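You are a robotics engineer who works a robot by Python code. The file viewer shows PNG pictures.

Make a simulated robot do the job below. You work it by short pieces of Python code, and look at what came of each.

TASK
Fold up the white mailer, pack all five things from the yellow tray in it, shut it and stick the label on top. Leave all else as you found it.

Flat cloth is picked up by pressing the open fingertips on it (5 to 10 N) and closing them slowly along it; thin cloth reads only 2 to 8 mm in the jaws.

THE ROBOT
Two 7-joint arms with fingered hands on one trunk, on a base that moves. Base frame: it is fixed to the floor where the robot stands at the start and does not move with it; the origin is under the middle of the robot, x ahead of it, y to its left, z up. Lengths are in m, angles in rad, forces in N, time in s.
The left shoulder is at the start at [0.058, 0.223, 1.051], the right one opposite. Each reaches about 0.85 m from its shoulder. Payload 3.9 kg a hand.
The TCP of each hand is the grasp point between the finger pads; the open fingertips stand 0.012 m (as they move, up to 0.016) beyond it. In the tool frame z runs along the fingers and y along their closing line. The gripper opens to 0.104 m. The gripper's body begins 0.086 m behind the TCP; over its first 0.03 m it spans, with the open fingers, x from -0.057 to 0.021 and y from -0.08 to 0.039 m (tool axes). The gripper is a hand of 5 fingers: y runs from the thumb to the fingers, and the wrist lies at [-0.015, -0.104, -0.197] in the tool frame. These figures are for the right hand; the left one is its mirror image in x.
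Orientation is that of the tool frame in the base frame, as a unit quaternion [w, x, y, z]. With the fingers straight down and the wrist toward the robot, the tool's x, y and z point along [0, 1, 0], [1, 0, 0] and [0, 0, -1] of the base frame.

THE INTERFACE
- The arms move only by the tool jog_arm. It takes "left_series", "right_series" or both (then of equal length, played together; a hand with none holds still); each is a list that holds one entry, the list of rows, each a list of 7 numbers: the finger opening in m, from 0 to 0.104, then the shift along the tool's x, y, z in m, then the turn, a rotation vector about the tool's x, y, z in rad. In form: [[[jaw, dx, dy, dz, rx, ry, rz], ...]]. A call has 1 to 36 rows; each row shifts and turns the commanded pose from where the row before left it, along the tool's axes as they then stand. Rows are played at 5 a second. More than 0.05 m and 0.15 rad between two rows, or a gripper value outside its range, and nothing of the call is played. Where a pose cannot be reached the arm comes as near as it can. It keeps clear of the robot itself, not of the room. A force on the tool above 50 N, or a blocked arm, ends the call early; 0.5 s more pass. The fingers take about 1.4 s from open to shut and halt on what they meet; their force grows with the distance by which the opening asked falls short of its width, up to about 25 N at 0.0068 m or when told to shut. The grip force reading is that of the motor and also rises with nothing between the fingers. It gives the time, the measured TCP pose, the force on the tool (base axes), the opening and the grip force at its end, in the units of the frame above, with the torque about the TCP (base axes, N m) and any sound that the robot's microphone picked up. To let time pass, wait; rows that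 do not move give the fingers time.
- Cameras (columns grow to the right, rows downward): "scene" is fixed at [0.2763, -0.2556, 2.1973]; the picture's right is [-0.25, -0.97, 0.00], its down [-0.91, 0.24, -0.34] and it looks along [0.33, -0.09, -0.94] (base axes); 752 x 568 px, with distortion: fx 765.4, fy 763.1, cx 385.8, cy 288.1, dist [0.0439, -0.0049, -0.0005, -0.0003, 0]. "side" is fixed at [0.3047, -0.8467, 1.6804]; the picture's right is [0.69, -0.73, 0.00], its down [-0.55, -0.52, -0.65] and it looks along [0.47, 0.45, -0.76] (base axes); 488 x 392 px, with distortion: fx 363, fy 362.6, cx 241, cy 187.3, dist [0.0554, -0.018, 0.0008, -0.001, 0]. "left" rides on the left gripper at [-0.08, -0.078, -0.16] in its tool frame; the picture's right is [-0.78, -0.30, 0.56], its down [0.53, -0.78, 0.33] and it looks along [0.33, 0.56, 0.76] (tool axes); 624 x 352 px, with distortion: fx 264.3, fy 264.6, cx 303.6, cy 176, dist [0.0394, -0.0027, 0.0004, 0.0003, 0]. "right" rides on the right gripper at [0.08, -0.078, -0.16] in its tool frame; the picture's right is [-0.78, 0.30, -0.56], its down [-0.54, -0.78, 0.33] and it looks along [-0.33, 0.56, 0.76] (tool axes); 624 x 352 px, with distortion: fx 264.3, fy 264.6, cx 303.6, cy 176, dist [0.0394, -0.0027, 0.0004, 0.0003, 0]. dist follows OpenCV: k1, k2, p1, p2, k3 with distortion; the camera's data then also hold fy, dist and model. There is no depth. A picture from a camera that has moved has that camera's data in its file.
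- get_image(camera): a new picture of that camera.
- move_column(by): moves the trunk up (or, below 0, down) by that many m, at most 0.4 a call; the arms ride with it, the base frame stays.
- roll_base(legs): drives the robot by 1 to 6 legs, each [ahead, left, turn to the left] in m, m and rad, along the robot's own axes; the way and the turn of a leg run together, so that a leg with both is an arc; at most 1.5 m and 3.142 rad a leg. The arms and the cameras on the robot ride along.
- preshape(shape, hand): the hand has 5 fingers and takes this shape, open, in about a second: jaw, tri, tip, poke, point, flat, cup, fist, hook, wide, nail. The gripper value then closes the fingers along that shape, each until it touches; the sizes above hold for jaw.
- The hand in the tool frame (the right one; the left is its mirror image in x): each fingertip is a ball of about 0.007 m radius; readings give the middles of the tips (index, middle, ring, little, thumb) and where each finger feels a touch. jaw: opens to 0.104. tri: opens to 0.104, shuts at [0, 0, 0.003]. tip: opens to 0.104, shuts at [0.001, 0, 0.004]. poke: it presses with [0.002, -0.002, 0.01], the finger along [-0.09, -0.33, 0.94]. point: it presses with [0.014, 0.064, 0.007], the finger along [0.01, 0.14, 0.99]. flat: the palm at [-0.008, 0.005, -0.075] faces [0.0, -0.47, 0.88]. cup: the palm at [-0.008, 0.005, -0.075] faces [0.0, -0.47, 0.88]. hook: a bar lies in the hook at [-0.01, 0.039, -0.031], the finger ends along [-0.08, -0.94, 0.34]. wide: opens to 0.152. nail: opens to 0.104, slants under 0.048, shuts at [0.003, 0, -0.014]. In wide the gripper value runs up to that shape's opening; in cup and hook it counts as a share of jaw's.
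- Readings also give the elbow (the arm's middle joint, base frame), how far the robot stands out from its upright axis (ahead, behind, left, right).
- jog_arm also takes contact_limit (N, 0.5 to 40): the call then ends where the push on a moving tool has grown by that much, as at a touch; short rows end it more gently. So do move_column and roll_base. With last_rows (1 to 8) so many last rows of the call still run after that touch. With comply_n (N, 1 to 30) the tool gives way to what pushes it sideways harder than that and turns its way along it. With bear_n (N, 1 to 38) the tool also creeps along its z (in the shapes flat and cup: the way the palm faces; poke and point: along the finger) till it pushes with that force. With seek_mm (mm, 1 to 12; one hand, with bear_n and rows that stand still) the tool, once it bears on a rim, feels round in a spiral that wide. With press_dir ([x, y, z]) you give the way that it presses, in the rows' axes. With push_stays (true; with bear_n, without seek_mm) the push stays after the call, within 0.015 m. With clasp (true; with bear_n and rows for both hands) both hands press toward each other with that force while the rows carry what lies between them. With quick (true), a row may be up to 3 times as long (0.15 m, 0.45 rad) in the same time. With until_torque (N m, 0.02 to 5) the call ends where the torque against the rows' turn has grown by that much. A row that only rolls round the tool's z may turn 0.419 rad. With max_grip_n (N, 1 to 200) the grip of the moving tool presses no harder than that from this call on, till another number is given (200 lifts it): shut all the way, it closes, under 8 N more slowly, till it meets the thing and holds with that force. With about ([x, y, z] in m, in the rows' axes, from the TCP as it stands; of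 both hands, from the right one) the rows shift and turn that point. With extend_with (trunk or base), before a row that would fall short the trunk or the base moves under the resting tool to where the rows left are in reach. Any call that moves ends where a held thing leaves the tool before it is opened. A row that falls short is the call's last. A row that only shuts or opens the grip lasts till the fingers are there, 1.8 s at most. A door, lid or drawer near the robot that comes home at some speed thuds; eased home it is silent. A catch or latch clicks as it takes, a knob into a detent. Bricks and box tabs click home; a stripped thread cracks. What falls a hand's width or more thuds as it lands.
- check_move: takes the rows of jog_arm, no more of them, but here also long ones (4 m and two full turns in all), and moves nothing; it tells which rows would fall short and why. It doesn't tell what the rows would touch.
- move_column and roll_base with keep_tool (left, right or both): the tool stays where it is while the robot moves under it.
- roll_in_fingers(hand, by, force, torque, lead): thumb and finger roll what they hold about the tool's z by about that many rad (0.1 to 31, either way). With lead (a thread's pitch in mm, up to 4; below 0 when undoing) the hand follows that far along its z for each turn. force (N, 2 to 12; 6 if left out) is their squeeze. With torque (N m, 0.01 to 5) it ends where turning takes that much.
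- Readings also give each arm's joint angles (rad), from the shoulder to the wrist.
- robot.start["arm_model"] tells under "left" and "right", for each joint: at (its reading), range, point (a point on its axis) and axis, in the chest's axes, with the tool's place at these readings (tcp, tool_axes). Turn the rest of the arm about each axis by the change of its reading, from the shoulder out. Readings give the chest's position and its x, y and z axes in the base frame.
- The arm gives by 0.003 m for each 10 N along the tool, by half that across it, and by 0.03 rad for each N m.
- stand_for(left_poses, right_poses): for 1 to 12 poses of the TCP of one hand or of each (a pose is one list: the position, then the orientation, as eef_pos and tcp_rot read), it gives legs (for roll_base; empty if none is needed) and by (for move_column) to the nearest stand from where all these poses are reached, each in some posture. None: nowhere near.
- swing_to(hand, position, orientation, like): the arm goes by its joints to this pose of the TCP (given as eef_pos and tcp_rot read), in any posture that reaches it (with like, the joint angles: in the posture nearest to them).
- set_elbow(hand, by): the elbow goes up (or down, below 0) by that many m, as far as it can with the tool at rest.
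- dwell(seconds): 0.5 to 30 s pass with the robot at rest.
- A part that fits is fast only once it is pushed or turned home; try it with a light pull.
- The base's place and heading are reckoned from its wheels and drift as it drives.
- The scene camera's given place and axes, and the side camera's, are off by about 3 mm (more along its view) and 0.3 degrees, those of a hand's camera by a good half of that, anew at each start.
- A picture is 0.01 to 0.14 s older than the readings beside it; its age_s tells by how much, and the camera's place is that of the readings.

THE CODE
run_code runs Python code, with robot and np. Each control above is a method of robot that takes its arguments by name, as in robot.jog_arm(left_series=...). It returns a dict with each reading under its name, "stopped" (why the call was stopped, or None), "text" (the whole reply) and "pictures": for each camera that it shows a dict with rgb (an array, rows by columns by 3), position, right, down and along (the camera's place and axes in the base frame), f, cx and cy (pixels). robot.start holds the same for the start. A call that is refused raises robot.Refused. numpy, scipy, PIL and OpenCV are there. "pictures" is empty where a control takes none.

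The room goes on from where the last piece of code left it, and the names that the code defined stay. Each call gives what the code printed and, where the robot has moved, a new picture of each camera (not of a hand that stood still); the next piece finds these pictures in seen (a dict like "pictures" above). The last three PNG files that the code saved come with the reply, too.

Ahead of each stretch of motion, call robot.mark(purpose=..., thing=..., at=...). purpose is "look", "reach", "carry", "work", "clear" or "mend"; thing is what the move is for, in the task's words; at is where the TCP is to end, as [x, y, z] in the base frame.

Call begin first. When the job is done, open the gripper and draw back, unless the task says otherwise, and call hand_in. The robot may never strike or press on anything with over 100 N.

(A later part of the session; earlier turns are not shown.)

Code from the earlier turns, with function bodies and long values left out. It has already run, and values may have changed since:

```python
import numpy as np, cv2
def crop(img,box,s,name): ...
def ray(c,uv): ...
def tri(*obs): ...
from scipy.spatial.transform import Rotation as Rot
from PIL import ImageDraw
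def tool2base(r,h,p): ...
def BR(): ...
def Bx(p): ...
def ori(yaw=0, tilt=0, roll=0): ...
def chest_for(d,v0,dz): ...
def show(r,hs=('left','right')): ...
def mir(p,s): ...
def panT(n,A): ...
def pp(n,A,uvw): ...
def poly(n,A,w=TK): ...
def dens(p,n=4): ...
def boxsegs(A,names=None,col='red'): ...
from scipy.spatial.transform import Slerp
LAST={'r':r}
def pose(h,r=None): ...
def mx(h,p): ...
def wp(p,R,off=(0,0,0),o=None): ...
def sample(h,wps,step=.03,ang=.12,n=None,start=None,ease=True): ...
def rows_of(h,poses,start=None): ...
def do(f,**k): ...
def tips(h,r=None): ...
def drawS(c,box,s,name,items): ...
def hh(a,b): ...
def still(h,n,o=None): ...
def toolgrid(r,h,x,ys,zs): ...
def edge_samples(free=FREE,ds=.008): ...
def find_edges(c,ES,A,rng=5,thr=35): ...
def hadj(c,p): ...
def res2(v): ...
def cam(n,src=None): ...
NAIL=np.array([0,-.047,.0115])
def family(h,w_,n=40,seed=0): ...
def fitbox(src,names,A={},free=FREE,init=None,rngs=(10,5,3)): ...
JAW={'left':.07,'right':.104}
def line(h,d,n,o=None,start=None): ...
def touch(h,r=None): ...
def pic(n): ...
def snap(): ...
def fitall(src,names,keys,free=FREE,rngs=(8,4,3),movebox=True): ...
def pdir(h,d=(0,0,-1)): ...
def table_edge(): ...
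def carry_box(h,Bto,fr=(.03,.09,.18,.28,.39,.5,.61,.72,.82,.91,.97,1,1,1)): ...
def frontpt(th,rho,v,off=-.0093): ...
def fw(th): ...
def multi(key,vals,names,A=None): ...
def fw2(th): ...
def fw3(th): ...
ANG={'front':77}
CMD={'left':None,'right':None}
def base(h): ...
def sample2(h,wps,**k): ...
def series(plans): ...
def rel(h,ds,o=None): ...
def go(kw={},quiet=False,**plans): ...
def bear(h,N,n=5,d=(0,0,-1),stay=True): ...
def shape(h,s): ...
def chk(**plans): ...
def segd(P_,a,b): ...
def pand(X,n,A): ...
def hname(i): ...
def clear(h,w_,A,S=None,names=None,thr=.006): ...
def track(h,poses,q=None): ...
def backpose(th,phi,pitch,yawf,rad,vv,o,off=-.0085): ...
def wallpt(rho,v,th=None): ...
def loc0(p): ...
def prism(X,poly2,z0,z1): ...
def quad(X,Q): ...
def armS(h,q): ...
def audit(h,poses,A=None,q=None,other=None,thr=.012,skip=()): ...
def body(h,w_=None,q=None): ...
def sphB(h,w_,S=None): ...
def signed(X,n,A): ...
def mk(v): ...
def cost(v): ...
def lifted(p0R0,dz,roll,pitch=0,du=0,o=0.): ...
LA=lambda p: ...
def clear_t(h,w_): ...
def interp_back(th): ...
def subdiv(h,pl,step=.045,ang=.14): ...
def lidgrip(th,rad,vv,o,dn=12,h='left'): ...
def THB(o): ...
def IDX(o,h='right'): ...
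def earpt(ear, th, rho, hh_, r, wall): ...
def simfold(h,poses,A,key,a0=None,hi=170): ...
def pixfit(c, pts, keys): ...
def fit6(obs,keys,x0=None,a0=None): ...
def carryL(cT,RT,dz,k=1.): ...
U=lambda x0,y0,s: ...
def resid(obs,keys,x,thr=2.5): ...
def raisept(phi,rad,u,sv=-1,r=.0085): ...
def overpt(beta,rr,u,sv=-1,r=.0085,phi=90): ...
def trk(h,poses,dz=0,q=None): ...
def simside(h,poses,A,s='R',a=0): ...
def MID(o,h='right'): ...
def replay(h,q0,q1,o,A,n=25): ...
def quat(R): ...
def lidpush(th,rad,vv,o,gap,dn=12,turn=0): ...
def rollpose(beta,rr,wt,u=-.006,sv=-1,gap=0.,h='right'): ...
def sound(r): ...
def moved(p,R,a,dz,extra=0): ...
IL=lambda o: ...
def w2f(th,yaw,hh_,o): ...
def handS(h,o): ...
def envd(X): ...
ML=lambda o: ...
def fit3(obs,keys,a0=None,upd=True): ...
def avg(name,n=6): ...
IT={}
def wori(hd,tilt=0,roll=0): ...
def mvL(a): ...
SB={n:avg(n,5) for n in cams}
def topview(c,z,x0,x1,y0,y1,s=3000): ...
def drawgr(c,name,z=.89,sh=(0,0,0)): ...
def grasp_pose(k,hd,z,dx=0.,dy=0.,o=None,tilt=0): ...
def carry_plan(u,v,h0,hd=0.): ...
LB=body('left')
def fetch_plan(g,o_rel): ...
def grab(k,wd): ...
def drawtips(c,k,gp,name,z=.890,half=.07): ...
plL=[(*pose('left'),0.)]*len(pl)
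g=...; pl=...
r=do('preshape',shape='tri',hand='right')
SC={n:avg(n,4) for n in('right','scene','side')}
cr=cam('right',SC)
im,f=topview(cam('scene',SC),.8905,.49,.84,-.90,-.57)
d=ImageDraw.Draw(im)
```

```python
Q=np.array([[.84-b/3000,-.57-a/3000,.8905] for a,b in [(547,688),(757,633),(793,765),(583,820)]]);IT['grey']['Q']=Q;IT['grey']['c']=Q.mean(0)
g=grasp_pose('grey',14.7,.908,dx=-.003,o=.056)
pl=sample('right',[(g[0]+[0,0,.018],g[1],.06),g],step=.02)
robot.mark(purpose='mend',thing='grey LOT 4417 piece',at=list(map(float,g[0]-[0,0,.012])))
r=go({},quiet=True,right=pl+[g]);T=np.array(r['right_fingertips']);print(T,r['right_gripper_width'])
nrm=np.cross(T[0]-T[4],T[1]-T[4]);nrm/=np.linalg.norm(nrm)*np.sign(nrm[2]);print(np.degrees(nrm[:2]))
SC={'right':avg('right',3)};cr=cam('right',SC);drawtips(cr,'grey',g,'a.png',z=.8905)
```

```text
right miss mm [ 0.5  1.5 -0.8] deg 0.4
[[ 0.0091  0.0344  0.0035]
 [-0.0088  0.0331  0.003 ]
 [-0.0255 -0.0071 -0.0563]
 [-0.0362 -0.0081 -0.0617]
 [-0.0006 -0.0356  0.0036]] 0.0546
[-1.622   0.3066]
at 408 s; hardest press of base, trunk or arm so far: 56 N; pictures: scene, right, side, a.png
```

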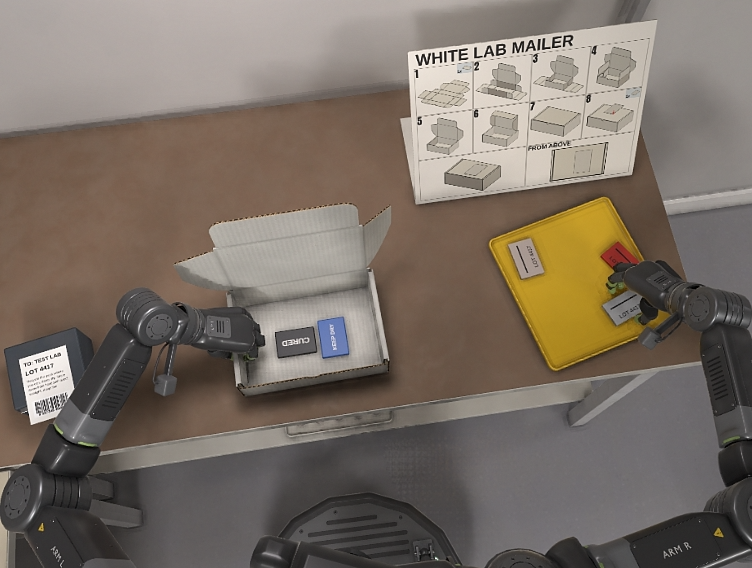

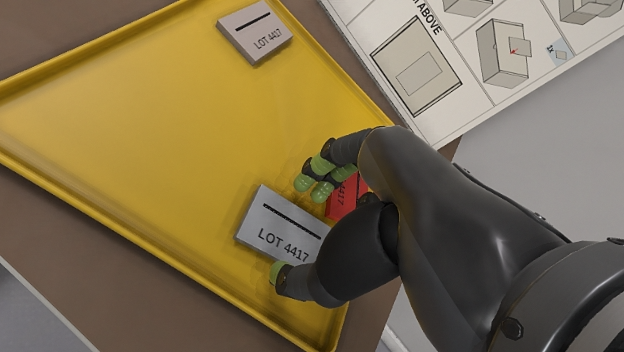

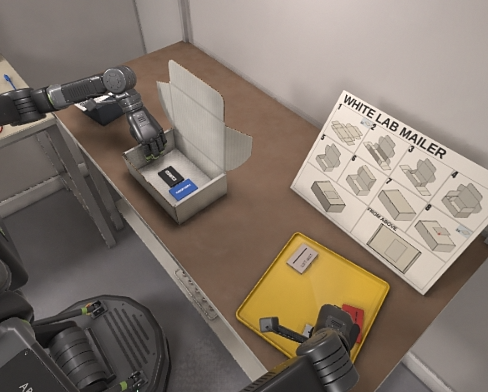

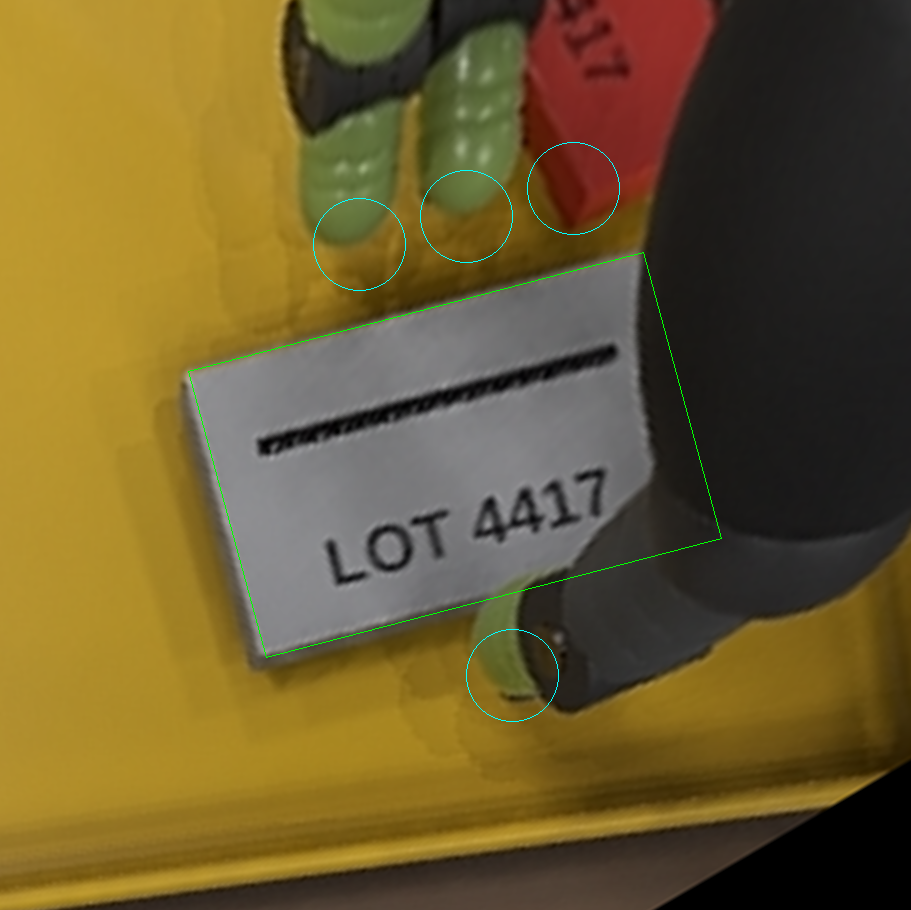

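```python
g=grasp_pose('grey',14.7,.8965,dx=-.003,dy=.0005,o=.056)
r=go({},quiet=True,right=[(g[0]+[0,0,.004],g[1],.056),g])
def grab3(wd,N=8):
    r=do('jog_arm',right_series=[still('right',4)],bear_n=4);CMD['right']=None
    print('down',np.round(pose('right')[0],4),r['right_contact_force'],r.get('right_touch'),r['stopped'])
    if pose('right')[0][2]<.8978:
        r=do('jog_arm',right_series=[still('right',1,wd-.017)],max_grip_n=N);JAW['right']=wd-.017
        print('grip',np.round(pose('right')[0],4),r['right_contact_force'],r['right_gripper_width'],r['right_gripper_force'],r.get('right_touch'),r['stopped']);print(np.array(r['right_fingertips'])[[0,1,4]])
        return True
if grab3(.045):
    r=go({},quiet=True,right=rel('right',[(0,0,.005),(0,0,.012),(0,0,.02),(0,0,.02),(0,0,.02)]))
    print('lift',r.get('right_mean force'),r['right_gripper_width'],r['right_gripper_force'],r.get('right_touch'),r['stopped']);print(np.array(r['right_fingertips'])[[0,1,4]])
```

```text
right miss mm [-0.3 -1.3 -0.8] deg 0.2
down [ 0.598  -0.7948  0.8957] [0.3, 0.7, 3.8] [None, [-0.0129, 0.0355, 0.0123], None, None, [0.0047, -0.0395, 0.0113]] None
grip [ 0.597  -0.7947  0.8964] [-0.6, -0.6, 4.0] 0.0405 8.3 [[0.0091, 0.0192, 0.0034], [-0.0083, 0.0197, 0.0041], None, None, [0.0035, -0.0336, 0.01]] None
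[[ 0.0088  0.0257  0.0035]
 [-0.0086  0.0272  0.0045]
 [ 0.     -0.0315  0.0037]]
right miss mm [-0.3  0.5 -2.4] deg 0.0
lift [0.07, 0.14, -0.77] 0.0394 8.1 [[0.0089, 0.0199, 0.004], [-0.0076, 0.02, 0.0057], None, None, [0.0001, -0.0245, 0.003]] None
[[ 0.0089  0.0246  0.0043]
 [-0.0073  0.0244  0.0048]
 [-0.0007 -0.0301  0.0032]]
at 412 s; hardest press of base, trunk or arm so far: 56 N; pictures: scene, right, side
```

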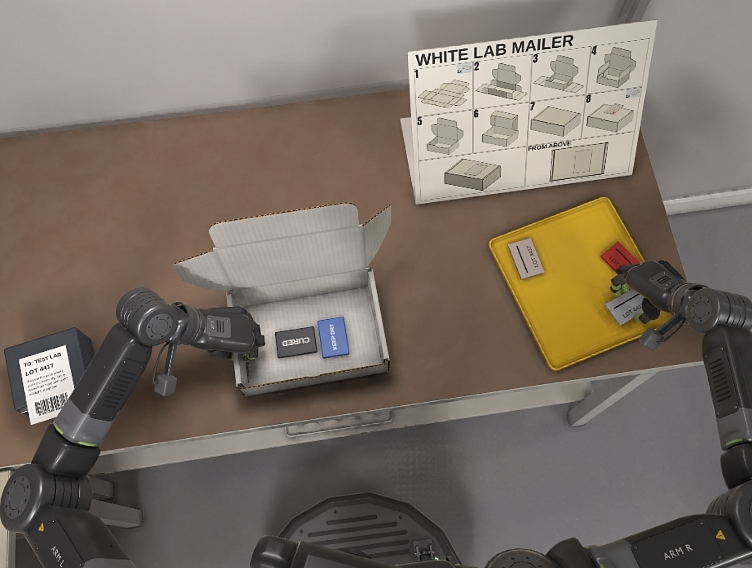

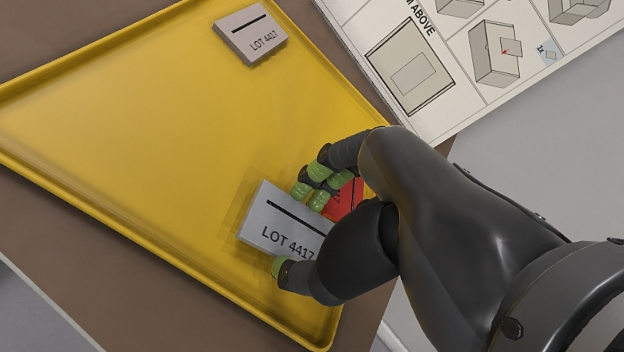

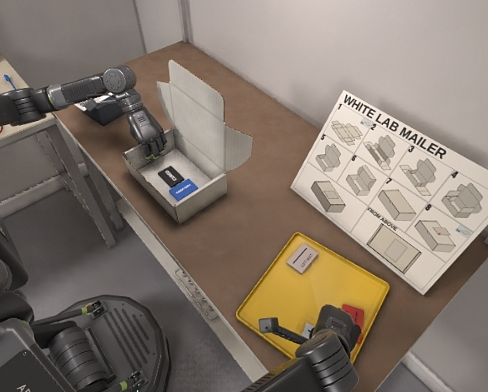

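```python
i0=avg('right',3)['rgb'].astype(float)
r=do('dwell',seconds=1.0);i1=avg('right',3)['rgb'].astype(float)
a=cv2.cvtColor(i0[185:275,235:310].astype(np.float32),cv2.COLOR_RGB2GRAY);b=cv2.cvtColor(i1[185:275,235:310].astype(np.float32),cv2.COLOR_RGB2GRAY)
sh=cv2.phaseCorrelate(a,b)[0];print('creep px',sh,r.get('right_touch'),r['right_gripper_width'],r.get('right_mean force'))
def carry_plan(u,v,h0,hd=0.,tipz=.0125,step=.036):
    p,R=base('right');tg=wp([u,v,.003+h0+tipz],ori(hd))
    Rm=Slerp([0,1],Rot.from_matrix([R,tg[1]]));top=.995
    a=np.r_[p[:2],top];b=np.r_[tg[0][:2],top];d=(b-a)/np.linalg.norm(b-a)
    ws=[(p+[0,0,.012],R,None),(np.r_[p[:2],.945]+d*.02,Rm(.05).as_matrix(),None),(a+d*.13-[0,0,.008],Rm(.3).as_matrix(),None),(a+d*.25+[0,0,.003],Rm(.55).as_matrix(),None),(b-d*.09+[0,0,.003],Rm(.92).as_matrix(),None),(b-d*.025-[0,0,.02],tg[1],None),(tg[0]+[0,0,.035],tg[1],None),tg]
    pl=sample('right',ws,step=step,ang=.12,start=(p,R,JAW['right']))
    return [(p+[0,0,.004],R,JAW['right'])]+pl[:-1]+[(tg[0]+[0,0,.003],tg[1],JAW['right']),(tg[0],tg[1],JAW['right']),(tg[0],tg[1],JAW['right'])]
if np.hypot(*sh)<.7 and r.get('right_touch'):
    pl=carry_plan(0.003,.031,0.0075);print(len(pl))
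    audit('right',pl,ANG,other=LB,thr=.015,skip=('tray','table','base'))
    if chk(right=pl):
        robot.mark(purpose='carry',thing='grey LOT 4417 piece',at=list(map(float,pl[-1][0])))
        r=go({},right=pl);print(touch('right'))
```

```text
creep px (0.4469375885932294, 0.03160663921213569) [[0.0093, 0.0202, 0.0044], [-0.0094, 0.0203, 0.004], None, None, [0.0, -0.0249, 0.0035]] 0.0395 [-0.26, -0.04, -0.68]
26
right ik err 0.000 margin 0.42 elbow z 0.21..0.28 {}
every row is in reach
right miss mm [ -2.8 -22.3  71.1] deg 0.6
t 417.7 stopped: stopped in row 23 (right hand): the held thing left the tool; the commanded pose is now the measured one
left box [-0.0146  0.1275  0.0302] F [ 0.4 -0.6  1.1] w 0.0065 g 8.2 q [ 0.91  0.67 -0.78  1.66  1.52 -1.48 -0.83]
right box [0.0002 0.0087 0.0941] F [0.3 0.3 0.1] w 0.0248 g 8.0 q [ 1.27  0.24 -1.25  1.82  0.65 -1.74  1.28]
  | left_touch: [[-0.0059, 0.0078, 0.0044], [0.0102, 0.0072, 0.0039], [0.0274, 0.0053, 0.0006], -, [-0.0008, -0.0022, 0.0015]]
  | right joints allow a turn about the tool's z of: [2.094, -3.665]
  | hardest press of base, trunk or arm so far: 56 N
  | stops so far: 1
  | stopped in row 23 (right hand): the held thing left the tool; the commanded pose is now the measured one
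None
at 418 s; hardest press of base, trunk or arm so far: 56 N; pictures: scene, right, side
```

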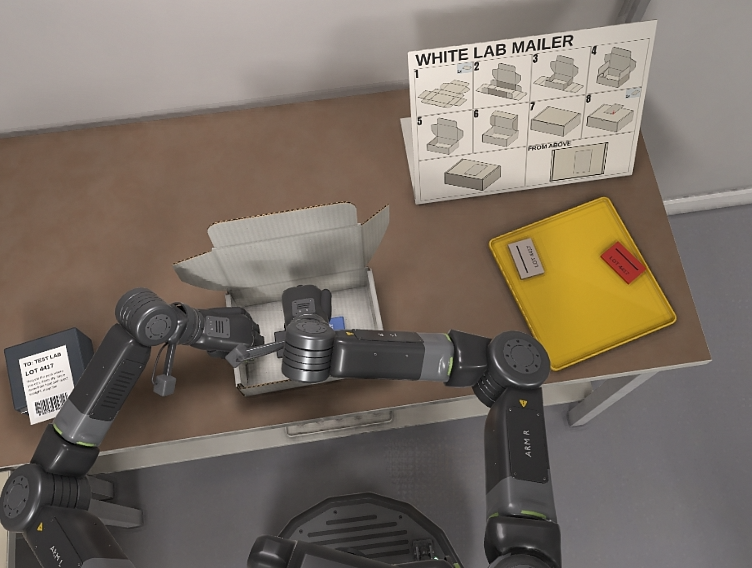

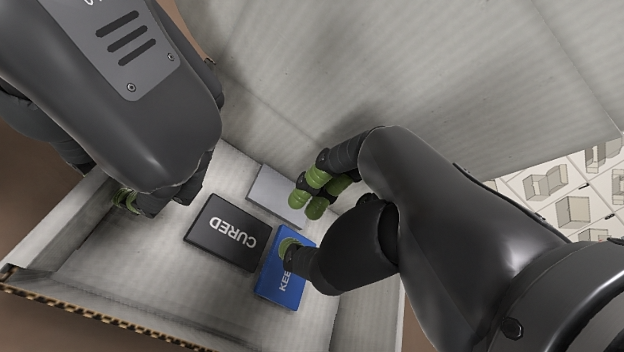

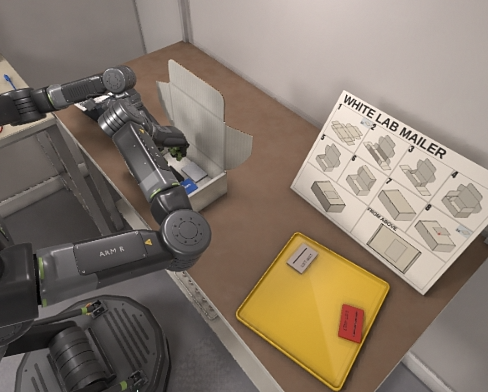

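```python
print(sound(LAST['r']));print('NAIL',NAIL)
crop(seen['right']['rgb'],(150,120,380,330),4,'a.png')
CMD['right']=None
p,R=pose('right');g=grasp_pose('beige',-87.7,.945,dx=-.004,o=.06)
a=np.r_[p[:2],1.0];b=np.r_[g[0][:2],1.0];d=(b-a)/np.linalg.norm(b-a)
ws=[(a+d*.04-[.01,0,.003],wori(-6),.035),(a+d*.14+[-.025,0,.005],wori(-22),.05),(a+d*.28+[-.02,0,0],wori(-55),.07),(b-d*.03-[0,0,.03],wori(-84),.09),(g[0],g[1],.1)]
pl=sample('right',ws,step=.045,ang=.135);print(len(pl))
tr=audit('right',pl,ANG,other=LB,thr=.03,skip=('table','base'));print(np.round(tr[-1][0],2));chk(right=pl)
```

```text
[]
NAIL [ 0.     -0.047   0.0115]
15
right ik err 0.000 margin 0.19 elbow z 0.23..0.30 {}
[ 1.45  0.73 -1.46  1.27  0.85 -1.77  1.88]
every row is in reach
at 418 s; hardest press of base, trunk or arm so far: 56 N; pictures: scene, side, a.png
```

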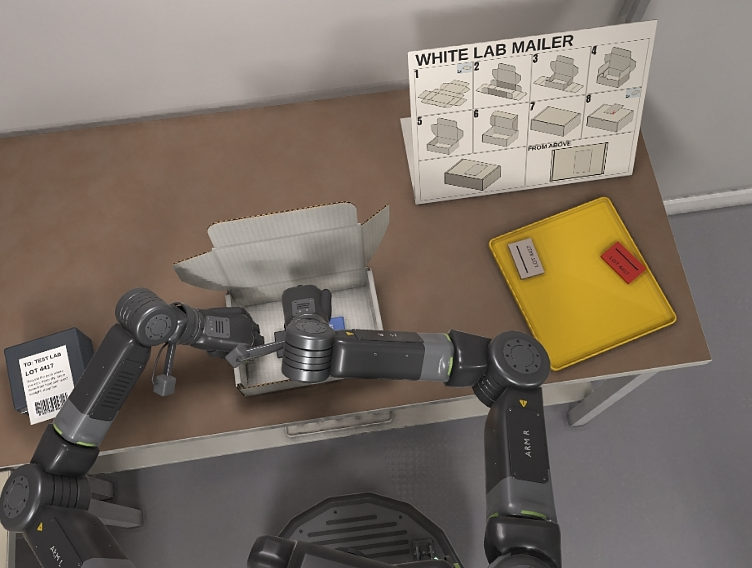

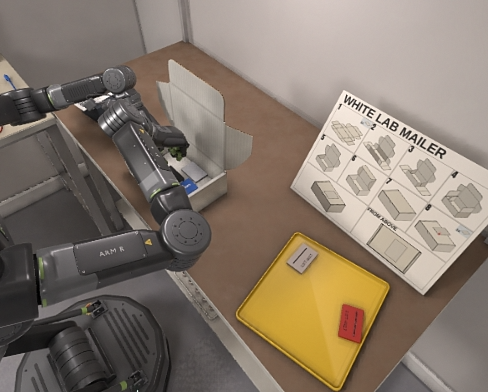

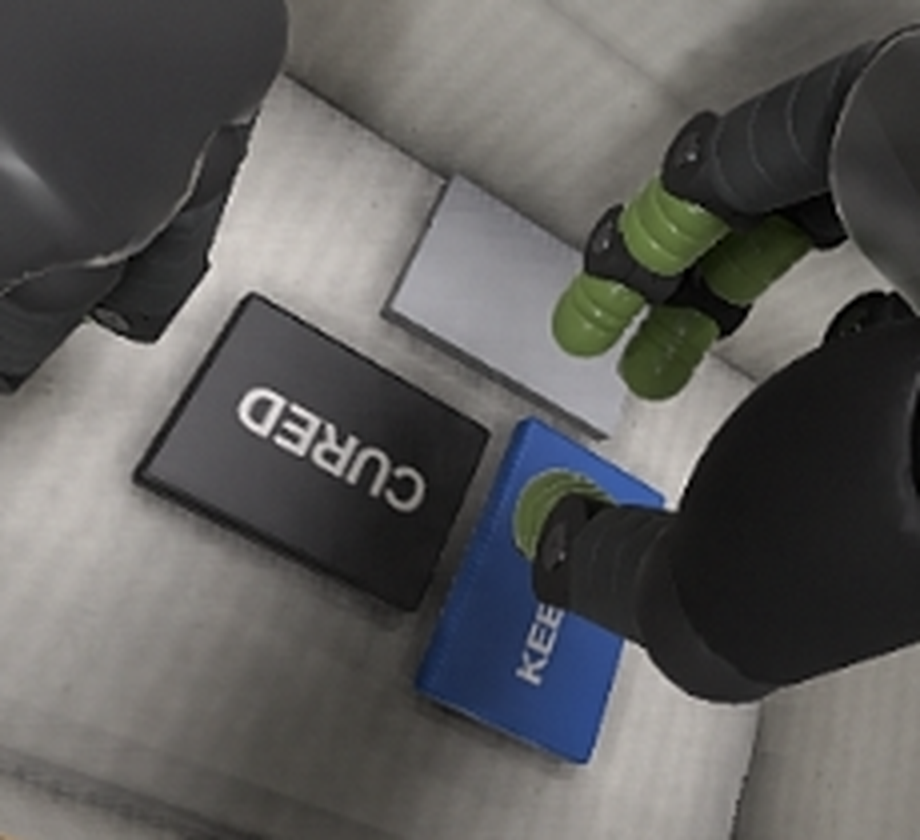

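```python
robot.mark(purpose='reach',thing='beige LOT 4417 piece',at=list(map(float,np.r_[g[0][:2],.885])))
r=go({},quiet=True,right=pl);CMD['right']=None
r=shape('right','nail');print(np.array(r['right_fingertips'])[[0,4]],r['right_gripper_width'])
g=grasp_pose('beige',-87.7,.912,dx=-.004,o=.052)
p,R=pose('right')
pl=[(p+(g[0]-p)*a,g[1],o) for a,o in[(.1,.09),(.3,.075),(.55,.062),(.8,.052),(1,.052),(1,.052)]]
r=go({},right=pl);print(np.array(r['right_fingertips']),r['right_gripper_width'])
SC={n:avg(n,4) for n in('right','side','scene')};cr=cam('right',SC);drawtips(cr,'beige',g,'a.png',z=.8905)
crop(cr['rgb'],(220,130,400,330),5,'b.png');crop(SC['side']['rgb'],(250,190,350,290),8,'c.png')
```

```text
right miss mm [ 2.4 -0.7 -1.1] deg 0.2
[[ 0.0009  0.0578  0.0018]
 [ 0.0004 -0.0589  0.0017]] 0.1021
right miss mm [ 1.6 -2.6 -0.6] deg 0.2
t 424.4 stopped: None
left box [-0.0143  0.1271  0.0303] F [-1.2  0.9 -0.2] w 0.0061 g 7.9 q [ 0.91  0.67 -0.78  1.66  1.52 -1.48 -0.84]
right box [ 0.0887 -0.4112  0.0315] F [ 0.3 -0.2 -0.1] w 0.0527 g 0.0 q [ 1.29  0.7  -1.27  1.26  0.7  -1.78  1.84]
  | left_touch: [[-0.0058, 0.0077, 0.0044], [0.0109, 0.0073, 0.0051], [0.0263, 0.0049, 0.0014], -, [-0.0009, -0.0024, 0.0017]]
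  | right joints allow a turn about the tool's z of: [0.873, -2.793]
  | hardest press of base, trunk or arm so far: 56 N
  | stops so far: 1
[[ 0.001   0.0327 -0.0111]
 [-0.0093 -0.0045 -0.0479]
 [-0.0253 -0.007  -0.0564]
 [-0.0358 -0.0083 -0.062 ]
 [ 0.001  -0.0335 -0.0118]] 0.0527
at 424 s; hardest press of base, trunk or arm so far: 56 N; pictures: scene, right, side, a.png, b.png, c.png
```

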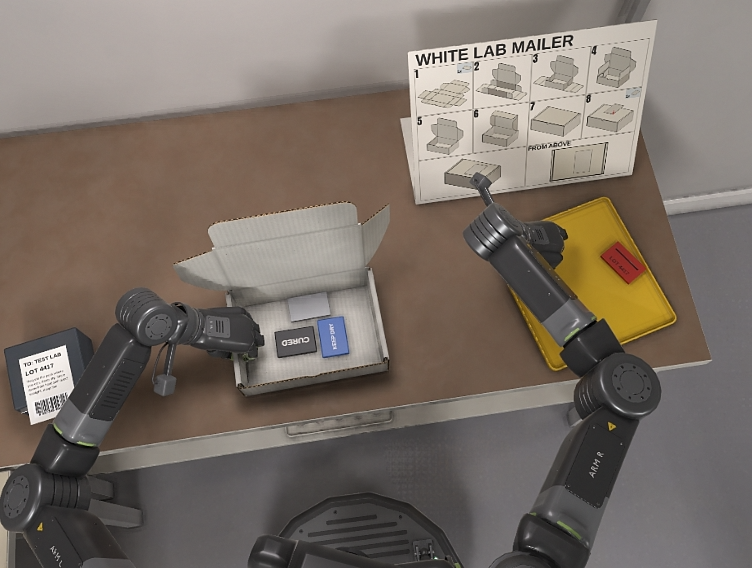

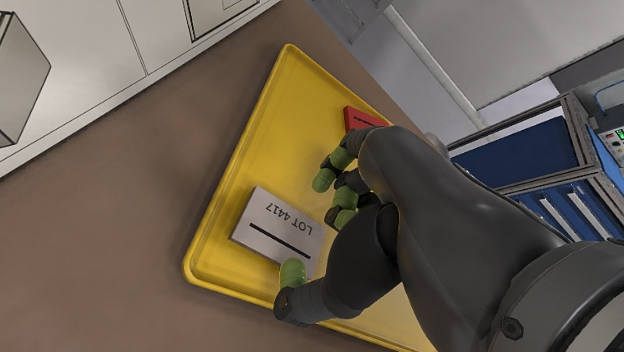

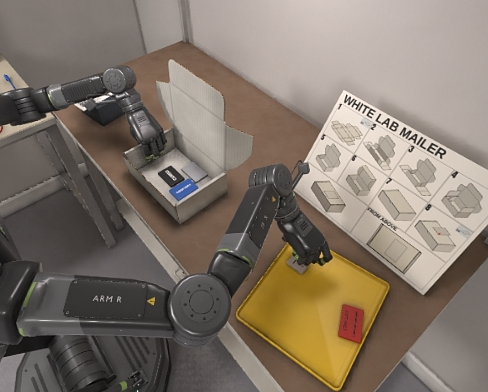

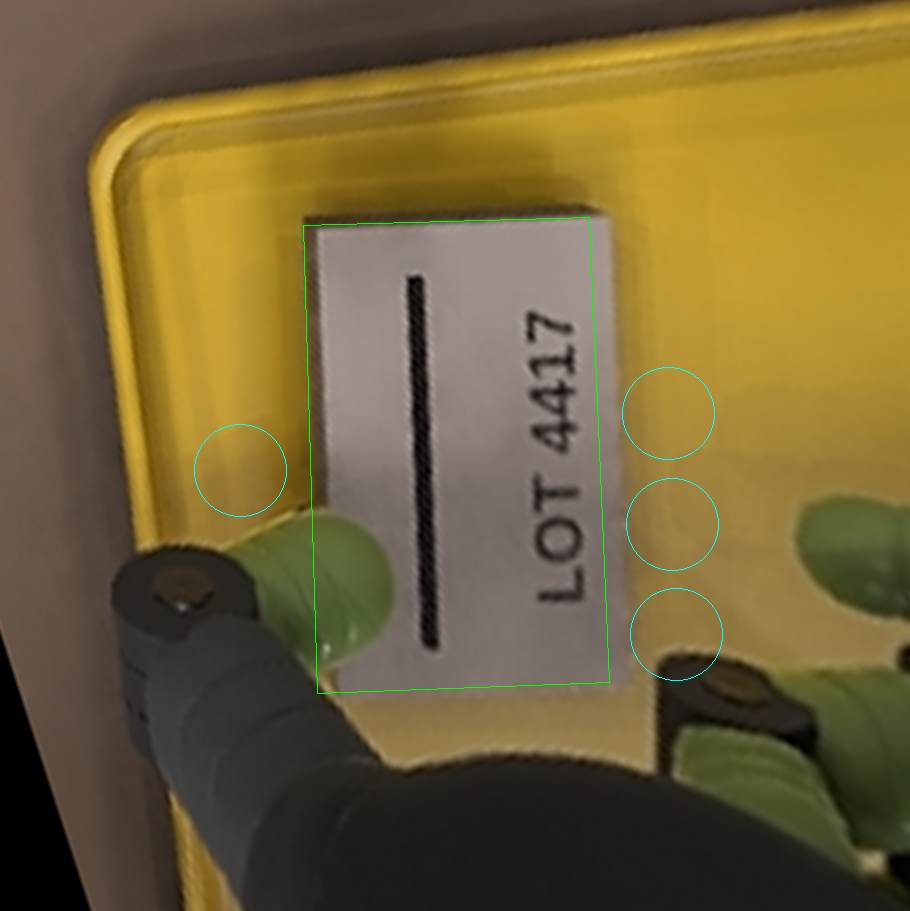

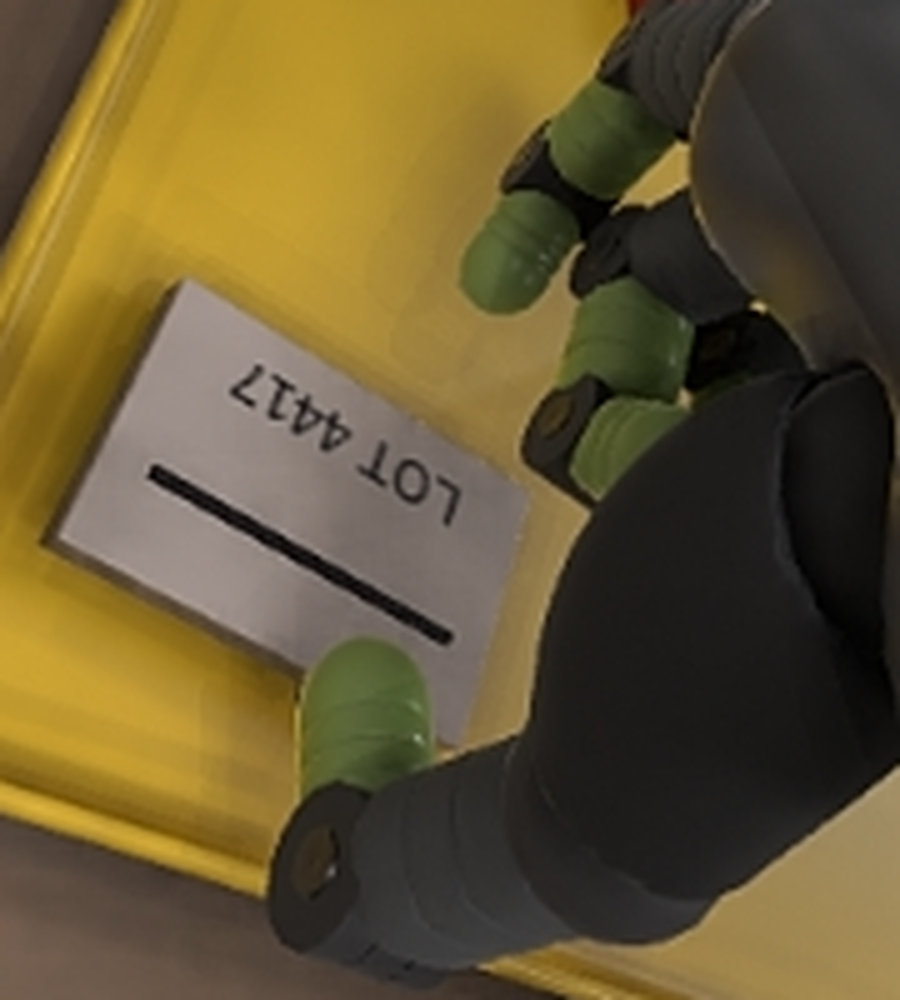

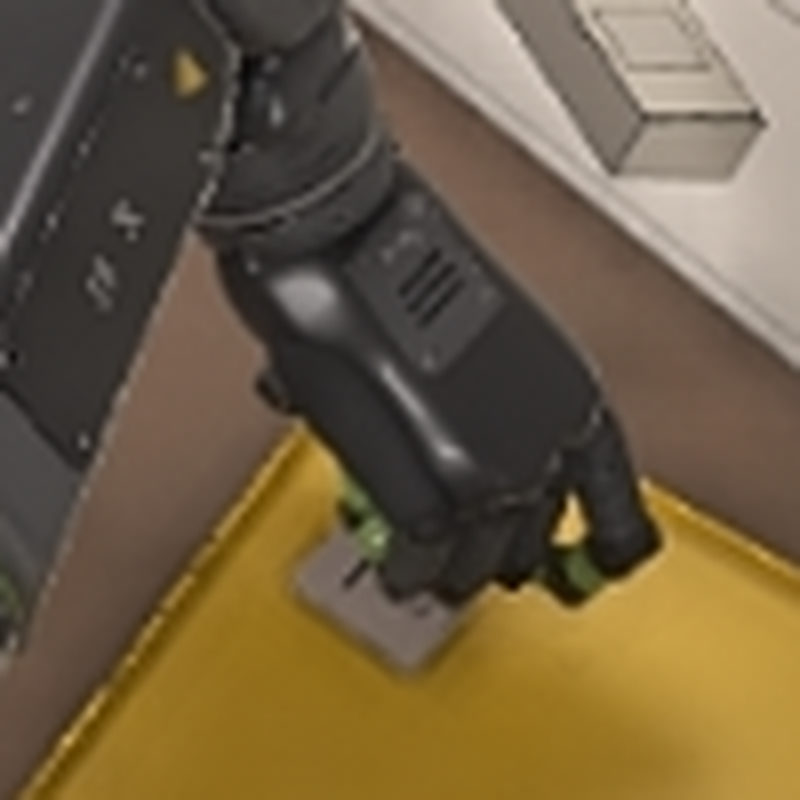

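```python
p,R=pose('right');u4=U(220,130,5)
def ontool(c,px,x):
    o,d=ray(c,px);o=R.T@(o-p);d=R.T@d;return o+d*(x-o[0])/d[0]
print('thumb IP',ontool(cr,u4(320,860),.011),'thumb tip',ontool(cr,u4(366,692),.001))
print('index DIP',ontool(cr,u4(528,158),.009),'index PIP',ontool(cr,u4(620,58),.011),'tip',ontool(cr,u4(507,267),.001))
# rim height: triangulate the far-left corner of the rim from two hand views
print(tri((cr,np.array([184.5,268.])),(cam('right',SB),U(135,85,4)(700,37))))
```

```text
thumb IP [ 0.011  -0.0547 -0.0346] thumb tip [ 0.001  -0.0322 -0.0144]
index DIP [ 0.009   0.0442 -0.025 ] index PIP [ 0.011   0.0512 -0.0449] tip [ 0.001   0.0334 -0.0147]
(array([ 0.7793, -0.5953,  0.8881]), [0.003337786724096929, 0.0033377867240967562])
at 424 s; hardest press of base, trunk or arm so far: 56 N; pictures: none, as the robot has not moved
```

```python
p,R=pose('right');g=(np.r_[IT['beige']['c'][:2]+[-.001,-.0027],.883],wori(-87.7),.051)
pl=[(p+(g[0]-p)*a,g[1],.052) for a in(.25,.6,.9,1)]
robot.mark(purpose='reach',thing='beige LOT 4417 piece',at=list(map(float,g[0])))
r=go({},quiet=True,right=pl);print(r['right_contact_force'],r.get('right_touch'))
r=do('jog_arm',right_series=[still('right',4)],bear_n=3.5);CMD['right']=None
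print('down',np.round(pose('right')[0],4),r['right_contact_force'],r.get('right_touch'),r['stopped'],r['right_gripper_width']);print(np.array(r['right_fingertips'])[[0,4]])
if pose('right')[0][2]<.8835 and r.get('right_touch'):
    r=do('jog_arm',right_series=[still('right',1,.02)],max_grip_n=6,bear_n=3);JAW['right']=.02
    print('grip',np.round(pose('right')[0],4),r['right_contact_force'],r['right_gripper_width'],r['right_gripper_force'],r.get('right_touch'),r['stopped']);print(np.array(r['right_fingertips'])[[0,4]])
crop(pic('right')['rgb'],(220,130,400,330),5,'b.png')
```

```text
right miss mm [-1.7  1.7 -0.1] deg 0.4
[0.6, -0.5, -0.2] None
down [ 0.7285 -0.6502  0.881 ] [0.6, -0.3, 3.2] [[0.0042, 0.0308, -0.003], None, None, None, [-0.0005, -0.0487, -0.0108]] None 0.0512
[[ 0.001   0.0327 -0.0111]
 [ 0.0013 -0.034  -0.0132]]
grip [ 0.728  -0.651   0.8793] [-0.5, -0.3, 1.8] 0.0404 6.1 [[0.0011, 0.0222, -0.0131], None, None, None, [0.001, -0.0318, -0.0117]] None
[[ 0.0009  0.0265 -0.0136]
 [ 0.0003 -0.0287 -0.0148]]
at 428 s; hardest press of base, trunk or arm so far: 56 N; pictures: scene, right, side, b.png
```

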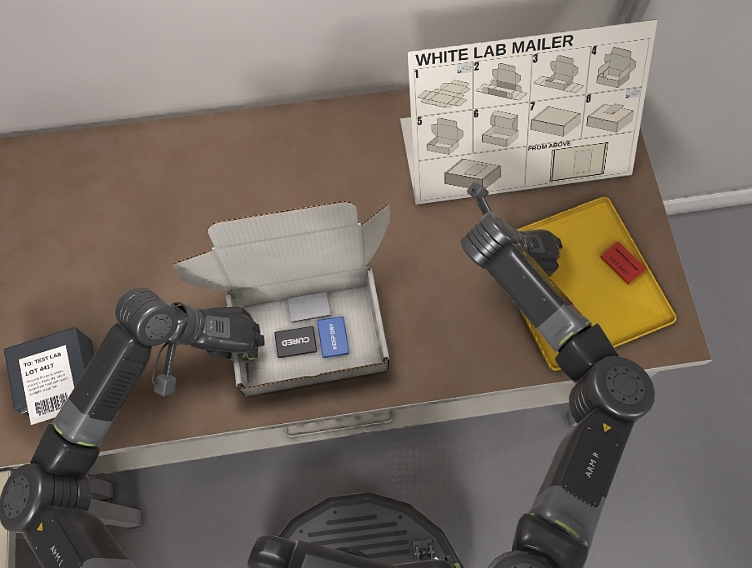

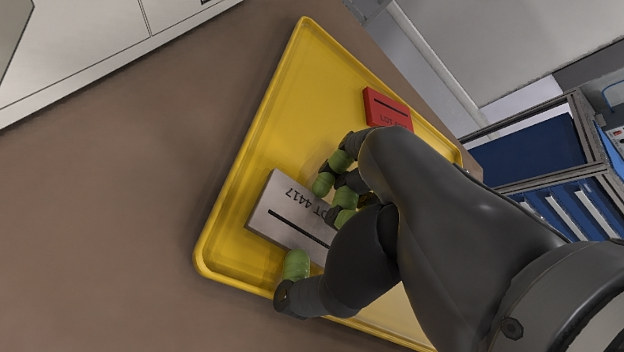

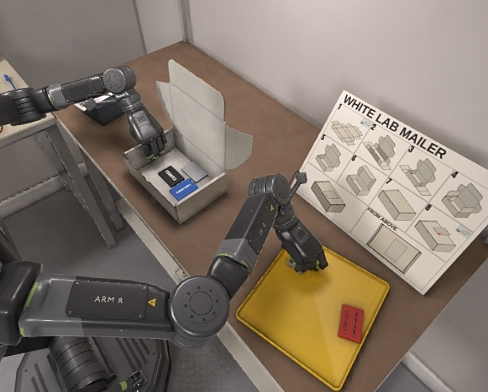

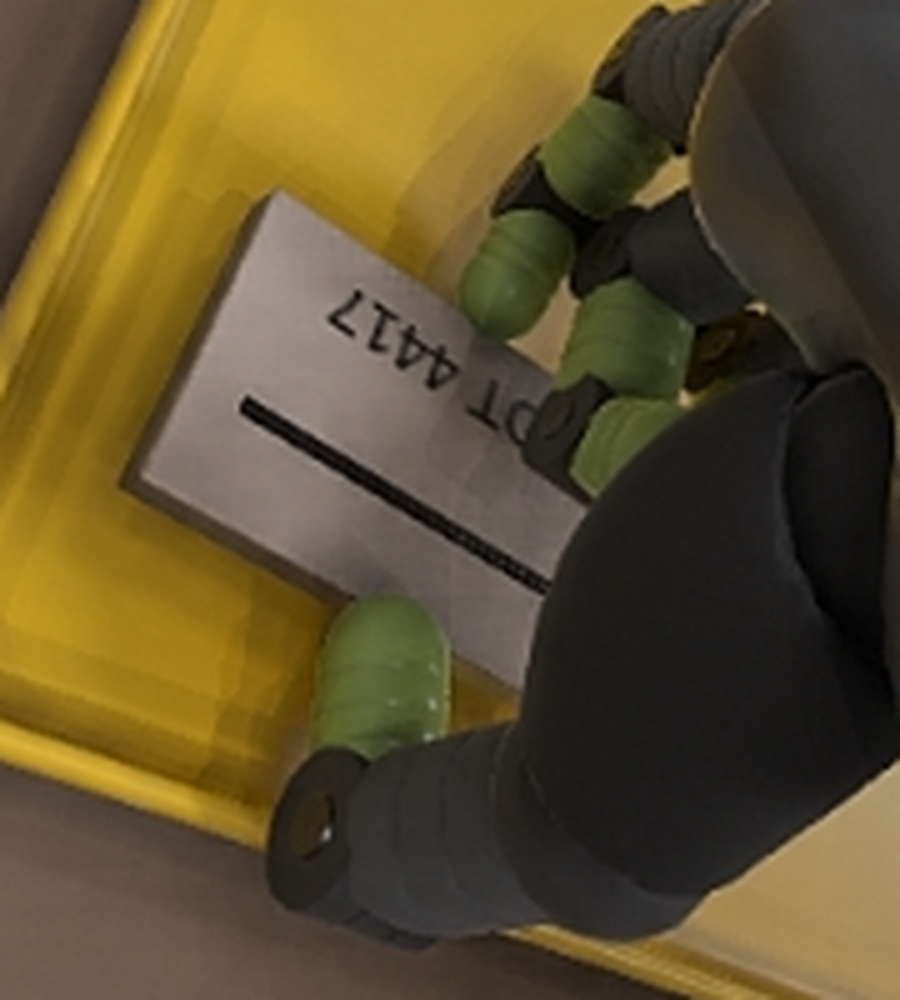

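```python
robot.mark(purpose='reach',thing='beige LOT 4417 piece',at=list(map(float,pose('right')[0]+[0,-.009,-.001])))
rows=[[.048,0,0,0,0,0,0],[.048,0,.003,0,0,0,0],[.048,0,.004,0,0,0,0],[.048,0,.003,0,0,0,0],[.048,0,0,0,0,0,0],[.048,0,0,0,0,0,0]]
r=do('jog_arm',right_series=[rows],bear_n=3);JAW['right']=.048;CMD['right']=None
print('down',np.round(pose('right')[0],4),r['right_contact_force'],r.get('right_touch'),r['stopped'],r['right_gripper_width']);print(np.array(r['right_fingertips'])[[0,4]])
r=do('jog_arm',right_series=[still('right',1,.02)],max_grip_n=5,bear_n=3);JAW['right']=.02
print('grip',np.round(pose('right')[0],4),r['right_contact_force'],r['right_gripper_width'],r['right_gripper_force'],r.get('right_touch'),r['stopped']);print(np.array(r['right_fingertips'])[[0,4]]);print(tool2base(r,'right',np.array(r['right_fingertips']))[[0,4]])
crop(pic('right')['rgb'],(220,130,400,330),5,'b.png')
```

```text
down [ 0.7286 -0.6586  0.8797] [-0.8, -0.4, 1.0] [None, None, None, None, [-0.0021, -0.0271, -0.006]] None 0.0491
[[ 0.0009  0.0307 -0.0147]
 [ 0.0005 -0.0319 -0.0134]]
grip [ 0.7288 -0.6594  0.877 ] [0.4, 0.1, 3.5] 0.0411 4.9 [[0.0019, 0.0215, -0.0138], None, None, None, [0.0009, -0.0228, -0.0141]] None
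[[ 0.0019  0.0267 -0.0143]
 [ 0.0007 -0.0286 -0.015 ]]
[[ 0.732  -0.686   0.8912]
 [ 0.7283 -0.6308  0.8921]]
at 431 s; hardest press of base, trunk or arm so far: 56 N; pictures: scene, right, side, b.png
```

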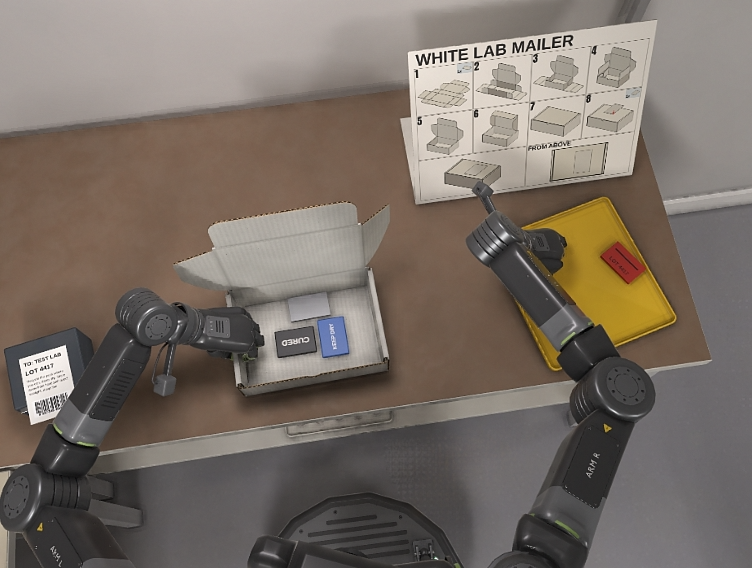

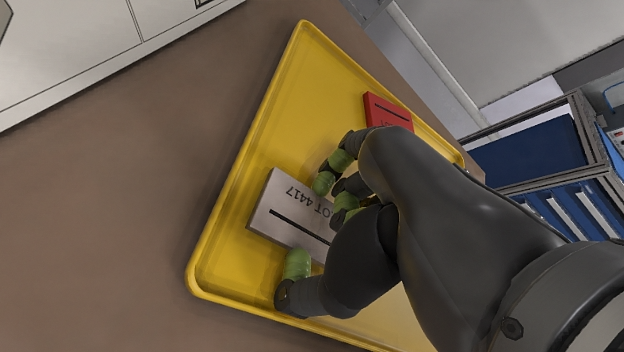

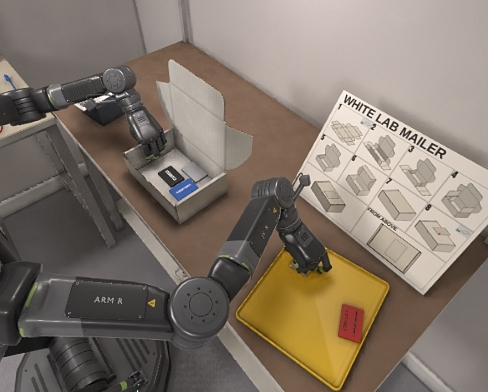

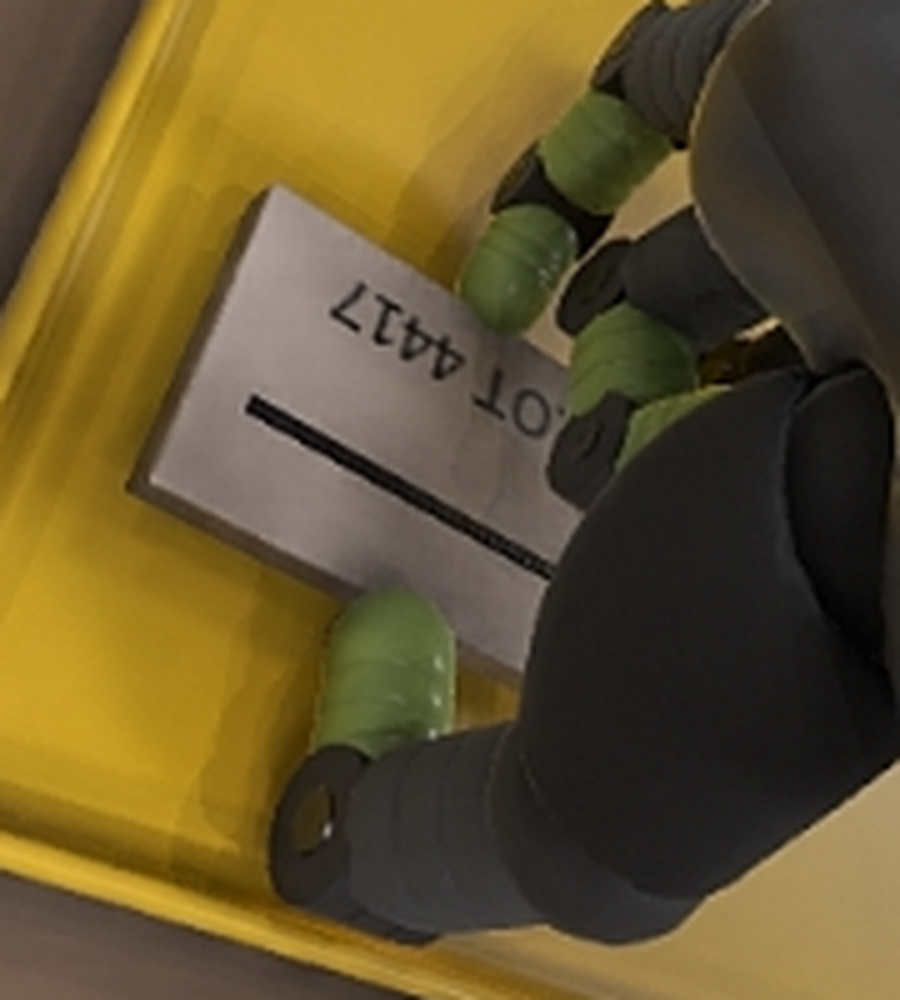

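```python
def carry_plan(u,v,h0,hd=0.,tipz=.0125,step=.042,top=.995,bow=0.):
    p,R=base('right');tg=wp([u,v,.003+h0+tipz],ori(hd))
    Rm=Slerp([0,1],Rot.from_matrix([R,tg[1]]))
    a=np.r_[p[:2],top];b=np.r_[tg[0][:2],top];D=np.linalg.norm(b-a);d=(b-a)/D;n=BR()@[-1,0,0]*bow
    ws=[(p+[0,0,.012],R,None),(p+[0,0,.04]+d*.02,Rm(.08).as_matrix(),None),(a+d*(D-.33)-[0,0,.02]+n*.7,Rm(.3).as_matrix(),None),(b-d*.22+n,Rm(.62).as_matrix(),None),(b-d*.10+n*.5,Rm(.93).as_matrix(),None),(b-d*.03-[0,0,.025],tg[1],None),(tg[0]+[0,0,.025],tg[1],None),tg]
    pl=sample('right',ws,step=step,ang=.135,start=(p,R,JAW['right']))
    return [(p+[0,0,.005],R,JAW['right'])]+pl[:-1]+[(tg[0]+[0,0,.002],tg[1],JAW['right']),(tg[0],tg[1],JAW['right'])]
pl=carry_plan(0.,.030,0.0075,tipz=-.0055,top=.98,bow=.025);print(len(pl));print(np.round([Bx(x[0]) for x in pl],3))
plx=[(p_+[0,0,.019],R_,.045) for p_,R_,o_ in pl]
audit('right',plx,ANG,other=LB,thr=.02,skip=('tray','table','base'))
chk(right=pl)
```

```text
20
[[ 0.088 -0.419  0.001]
 [ 0.088 -0.419  0.01 ]
 [ 0.085 -0.402  0.034]
 [ 0.076 -0.374  0.052]
 [ 0.063 -0.34   0.066]
 [ 0.05  -0.306  0.077]
 [ 0.04  -0.276  0.085]
 [ 0.031 -0.249  0.092]
 [ 0.023 -0.222  0.097]
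 [ 0.018 -0.194  0.1  ]
 [ 0.015 -0.164  0.1  ]
 [ 0.012 -0.134  0.1  ]
 [ 0.01  -0.102  0.1  ]
 [ 0.007 -0.07   0.1  ]
 [ 0.006 -0.034  0.093]
 [ 0.006 -0.001  0.076]
 [ 0.001  0.025  0.048]
 [ 0.     0.03   0.02 ]
 [ 0.     0.03   0.007]
 [ 0.     0.03   0.005]]
right ik err 0.000 margin 0.14 elbow z 0.22..0.30 {}
every row is in reach
at 431 s; hardest press of base, trunk or arm so far: 56 N; pictures: scene, side
```

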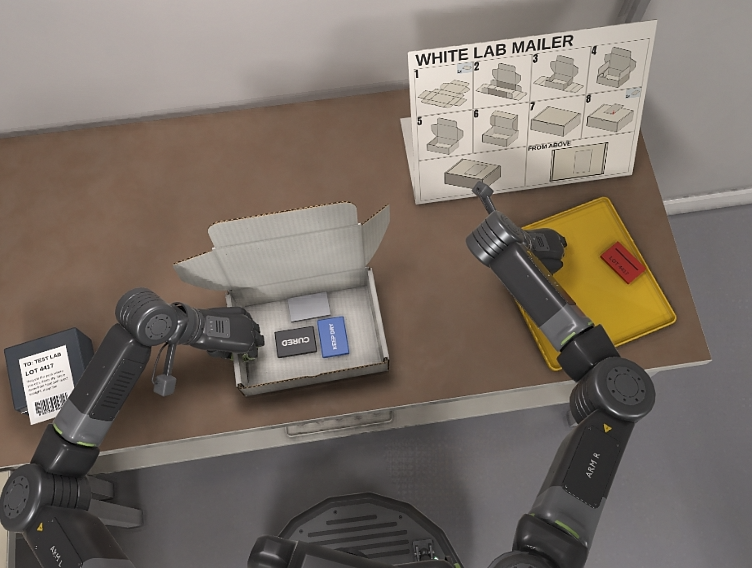

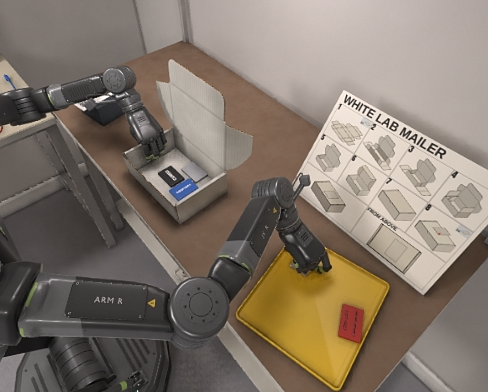

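```python
robot.mark(purpose='carry',thing='beige LOT 4417 piece',at=list(map(float,pl[-1][0])))
r=go({},right=pl);print(touch('right'),np.array(r['right_fingertips'])[[0,4]])
crop(r['pictures']['right']['rgb'] if 'right' in r['pictures'] else pic('right')['rgb'],(220,130,400,330),5,'b.png')
```

```text
right miss mm [-1.1  0.5  1.9] deg 0.5
t 436.6 stopped: None
left box [-0.0148  0.1299  0.0301] F [-0.2  0.2  0.8] w 0.0076 g 7.7 q [ 0.91  0.67 -0.78  1.65  1.52 -1.48 -0.84]
right box [-0.0011  0.0305  0.0069] F [ 0.5  0.1 -0.6] w 0.0412 g 5.1 q [ 1.23  0.21 -1.48  1.73  0.57 -1.55  1.44]
  | left_touch: [[-0.006, 0.0073, 0.0039], [0.0109, 0.0065, 0.0046], [0.0286, 0.0048, 0.0015], -, [0.0009, -0.0018, 0.0018]]
  | right_touch: [[0.0022, 0.0236, -0.0141], -, -, -, [0.0018, -0.0214, -0.0131]]
  | right joints allow a turn about the tool's z of: [1.396, -2.967]
  | hardest press of base, trunk or arm so far: 56 N
  | stops so far: 1
[(0, array([0.0225, 0.0325, 0.021 ])), (4, array([-0.0225,  0.0323,  0.02  ]))] [[ 0.0019  0.0267 -0.0143]
 [ 0.0025 -0.0288 -0.0155]]
at 437 s; hardest press of base, trunk or arm so far: 56 N; pictures: scene, right, side, b.png
```

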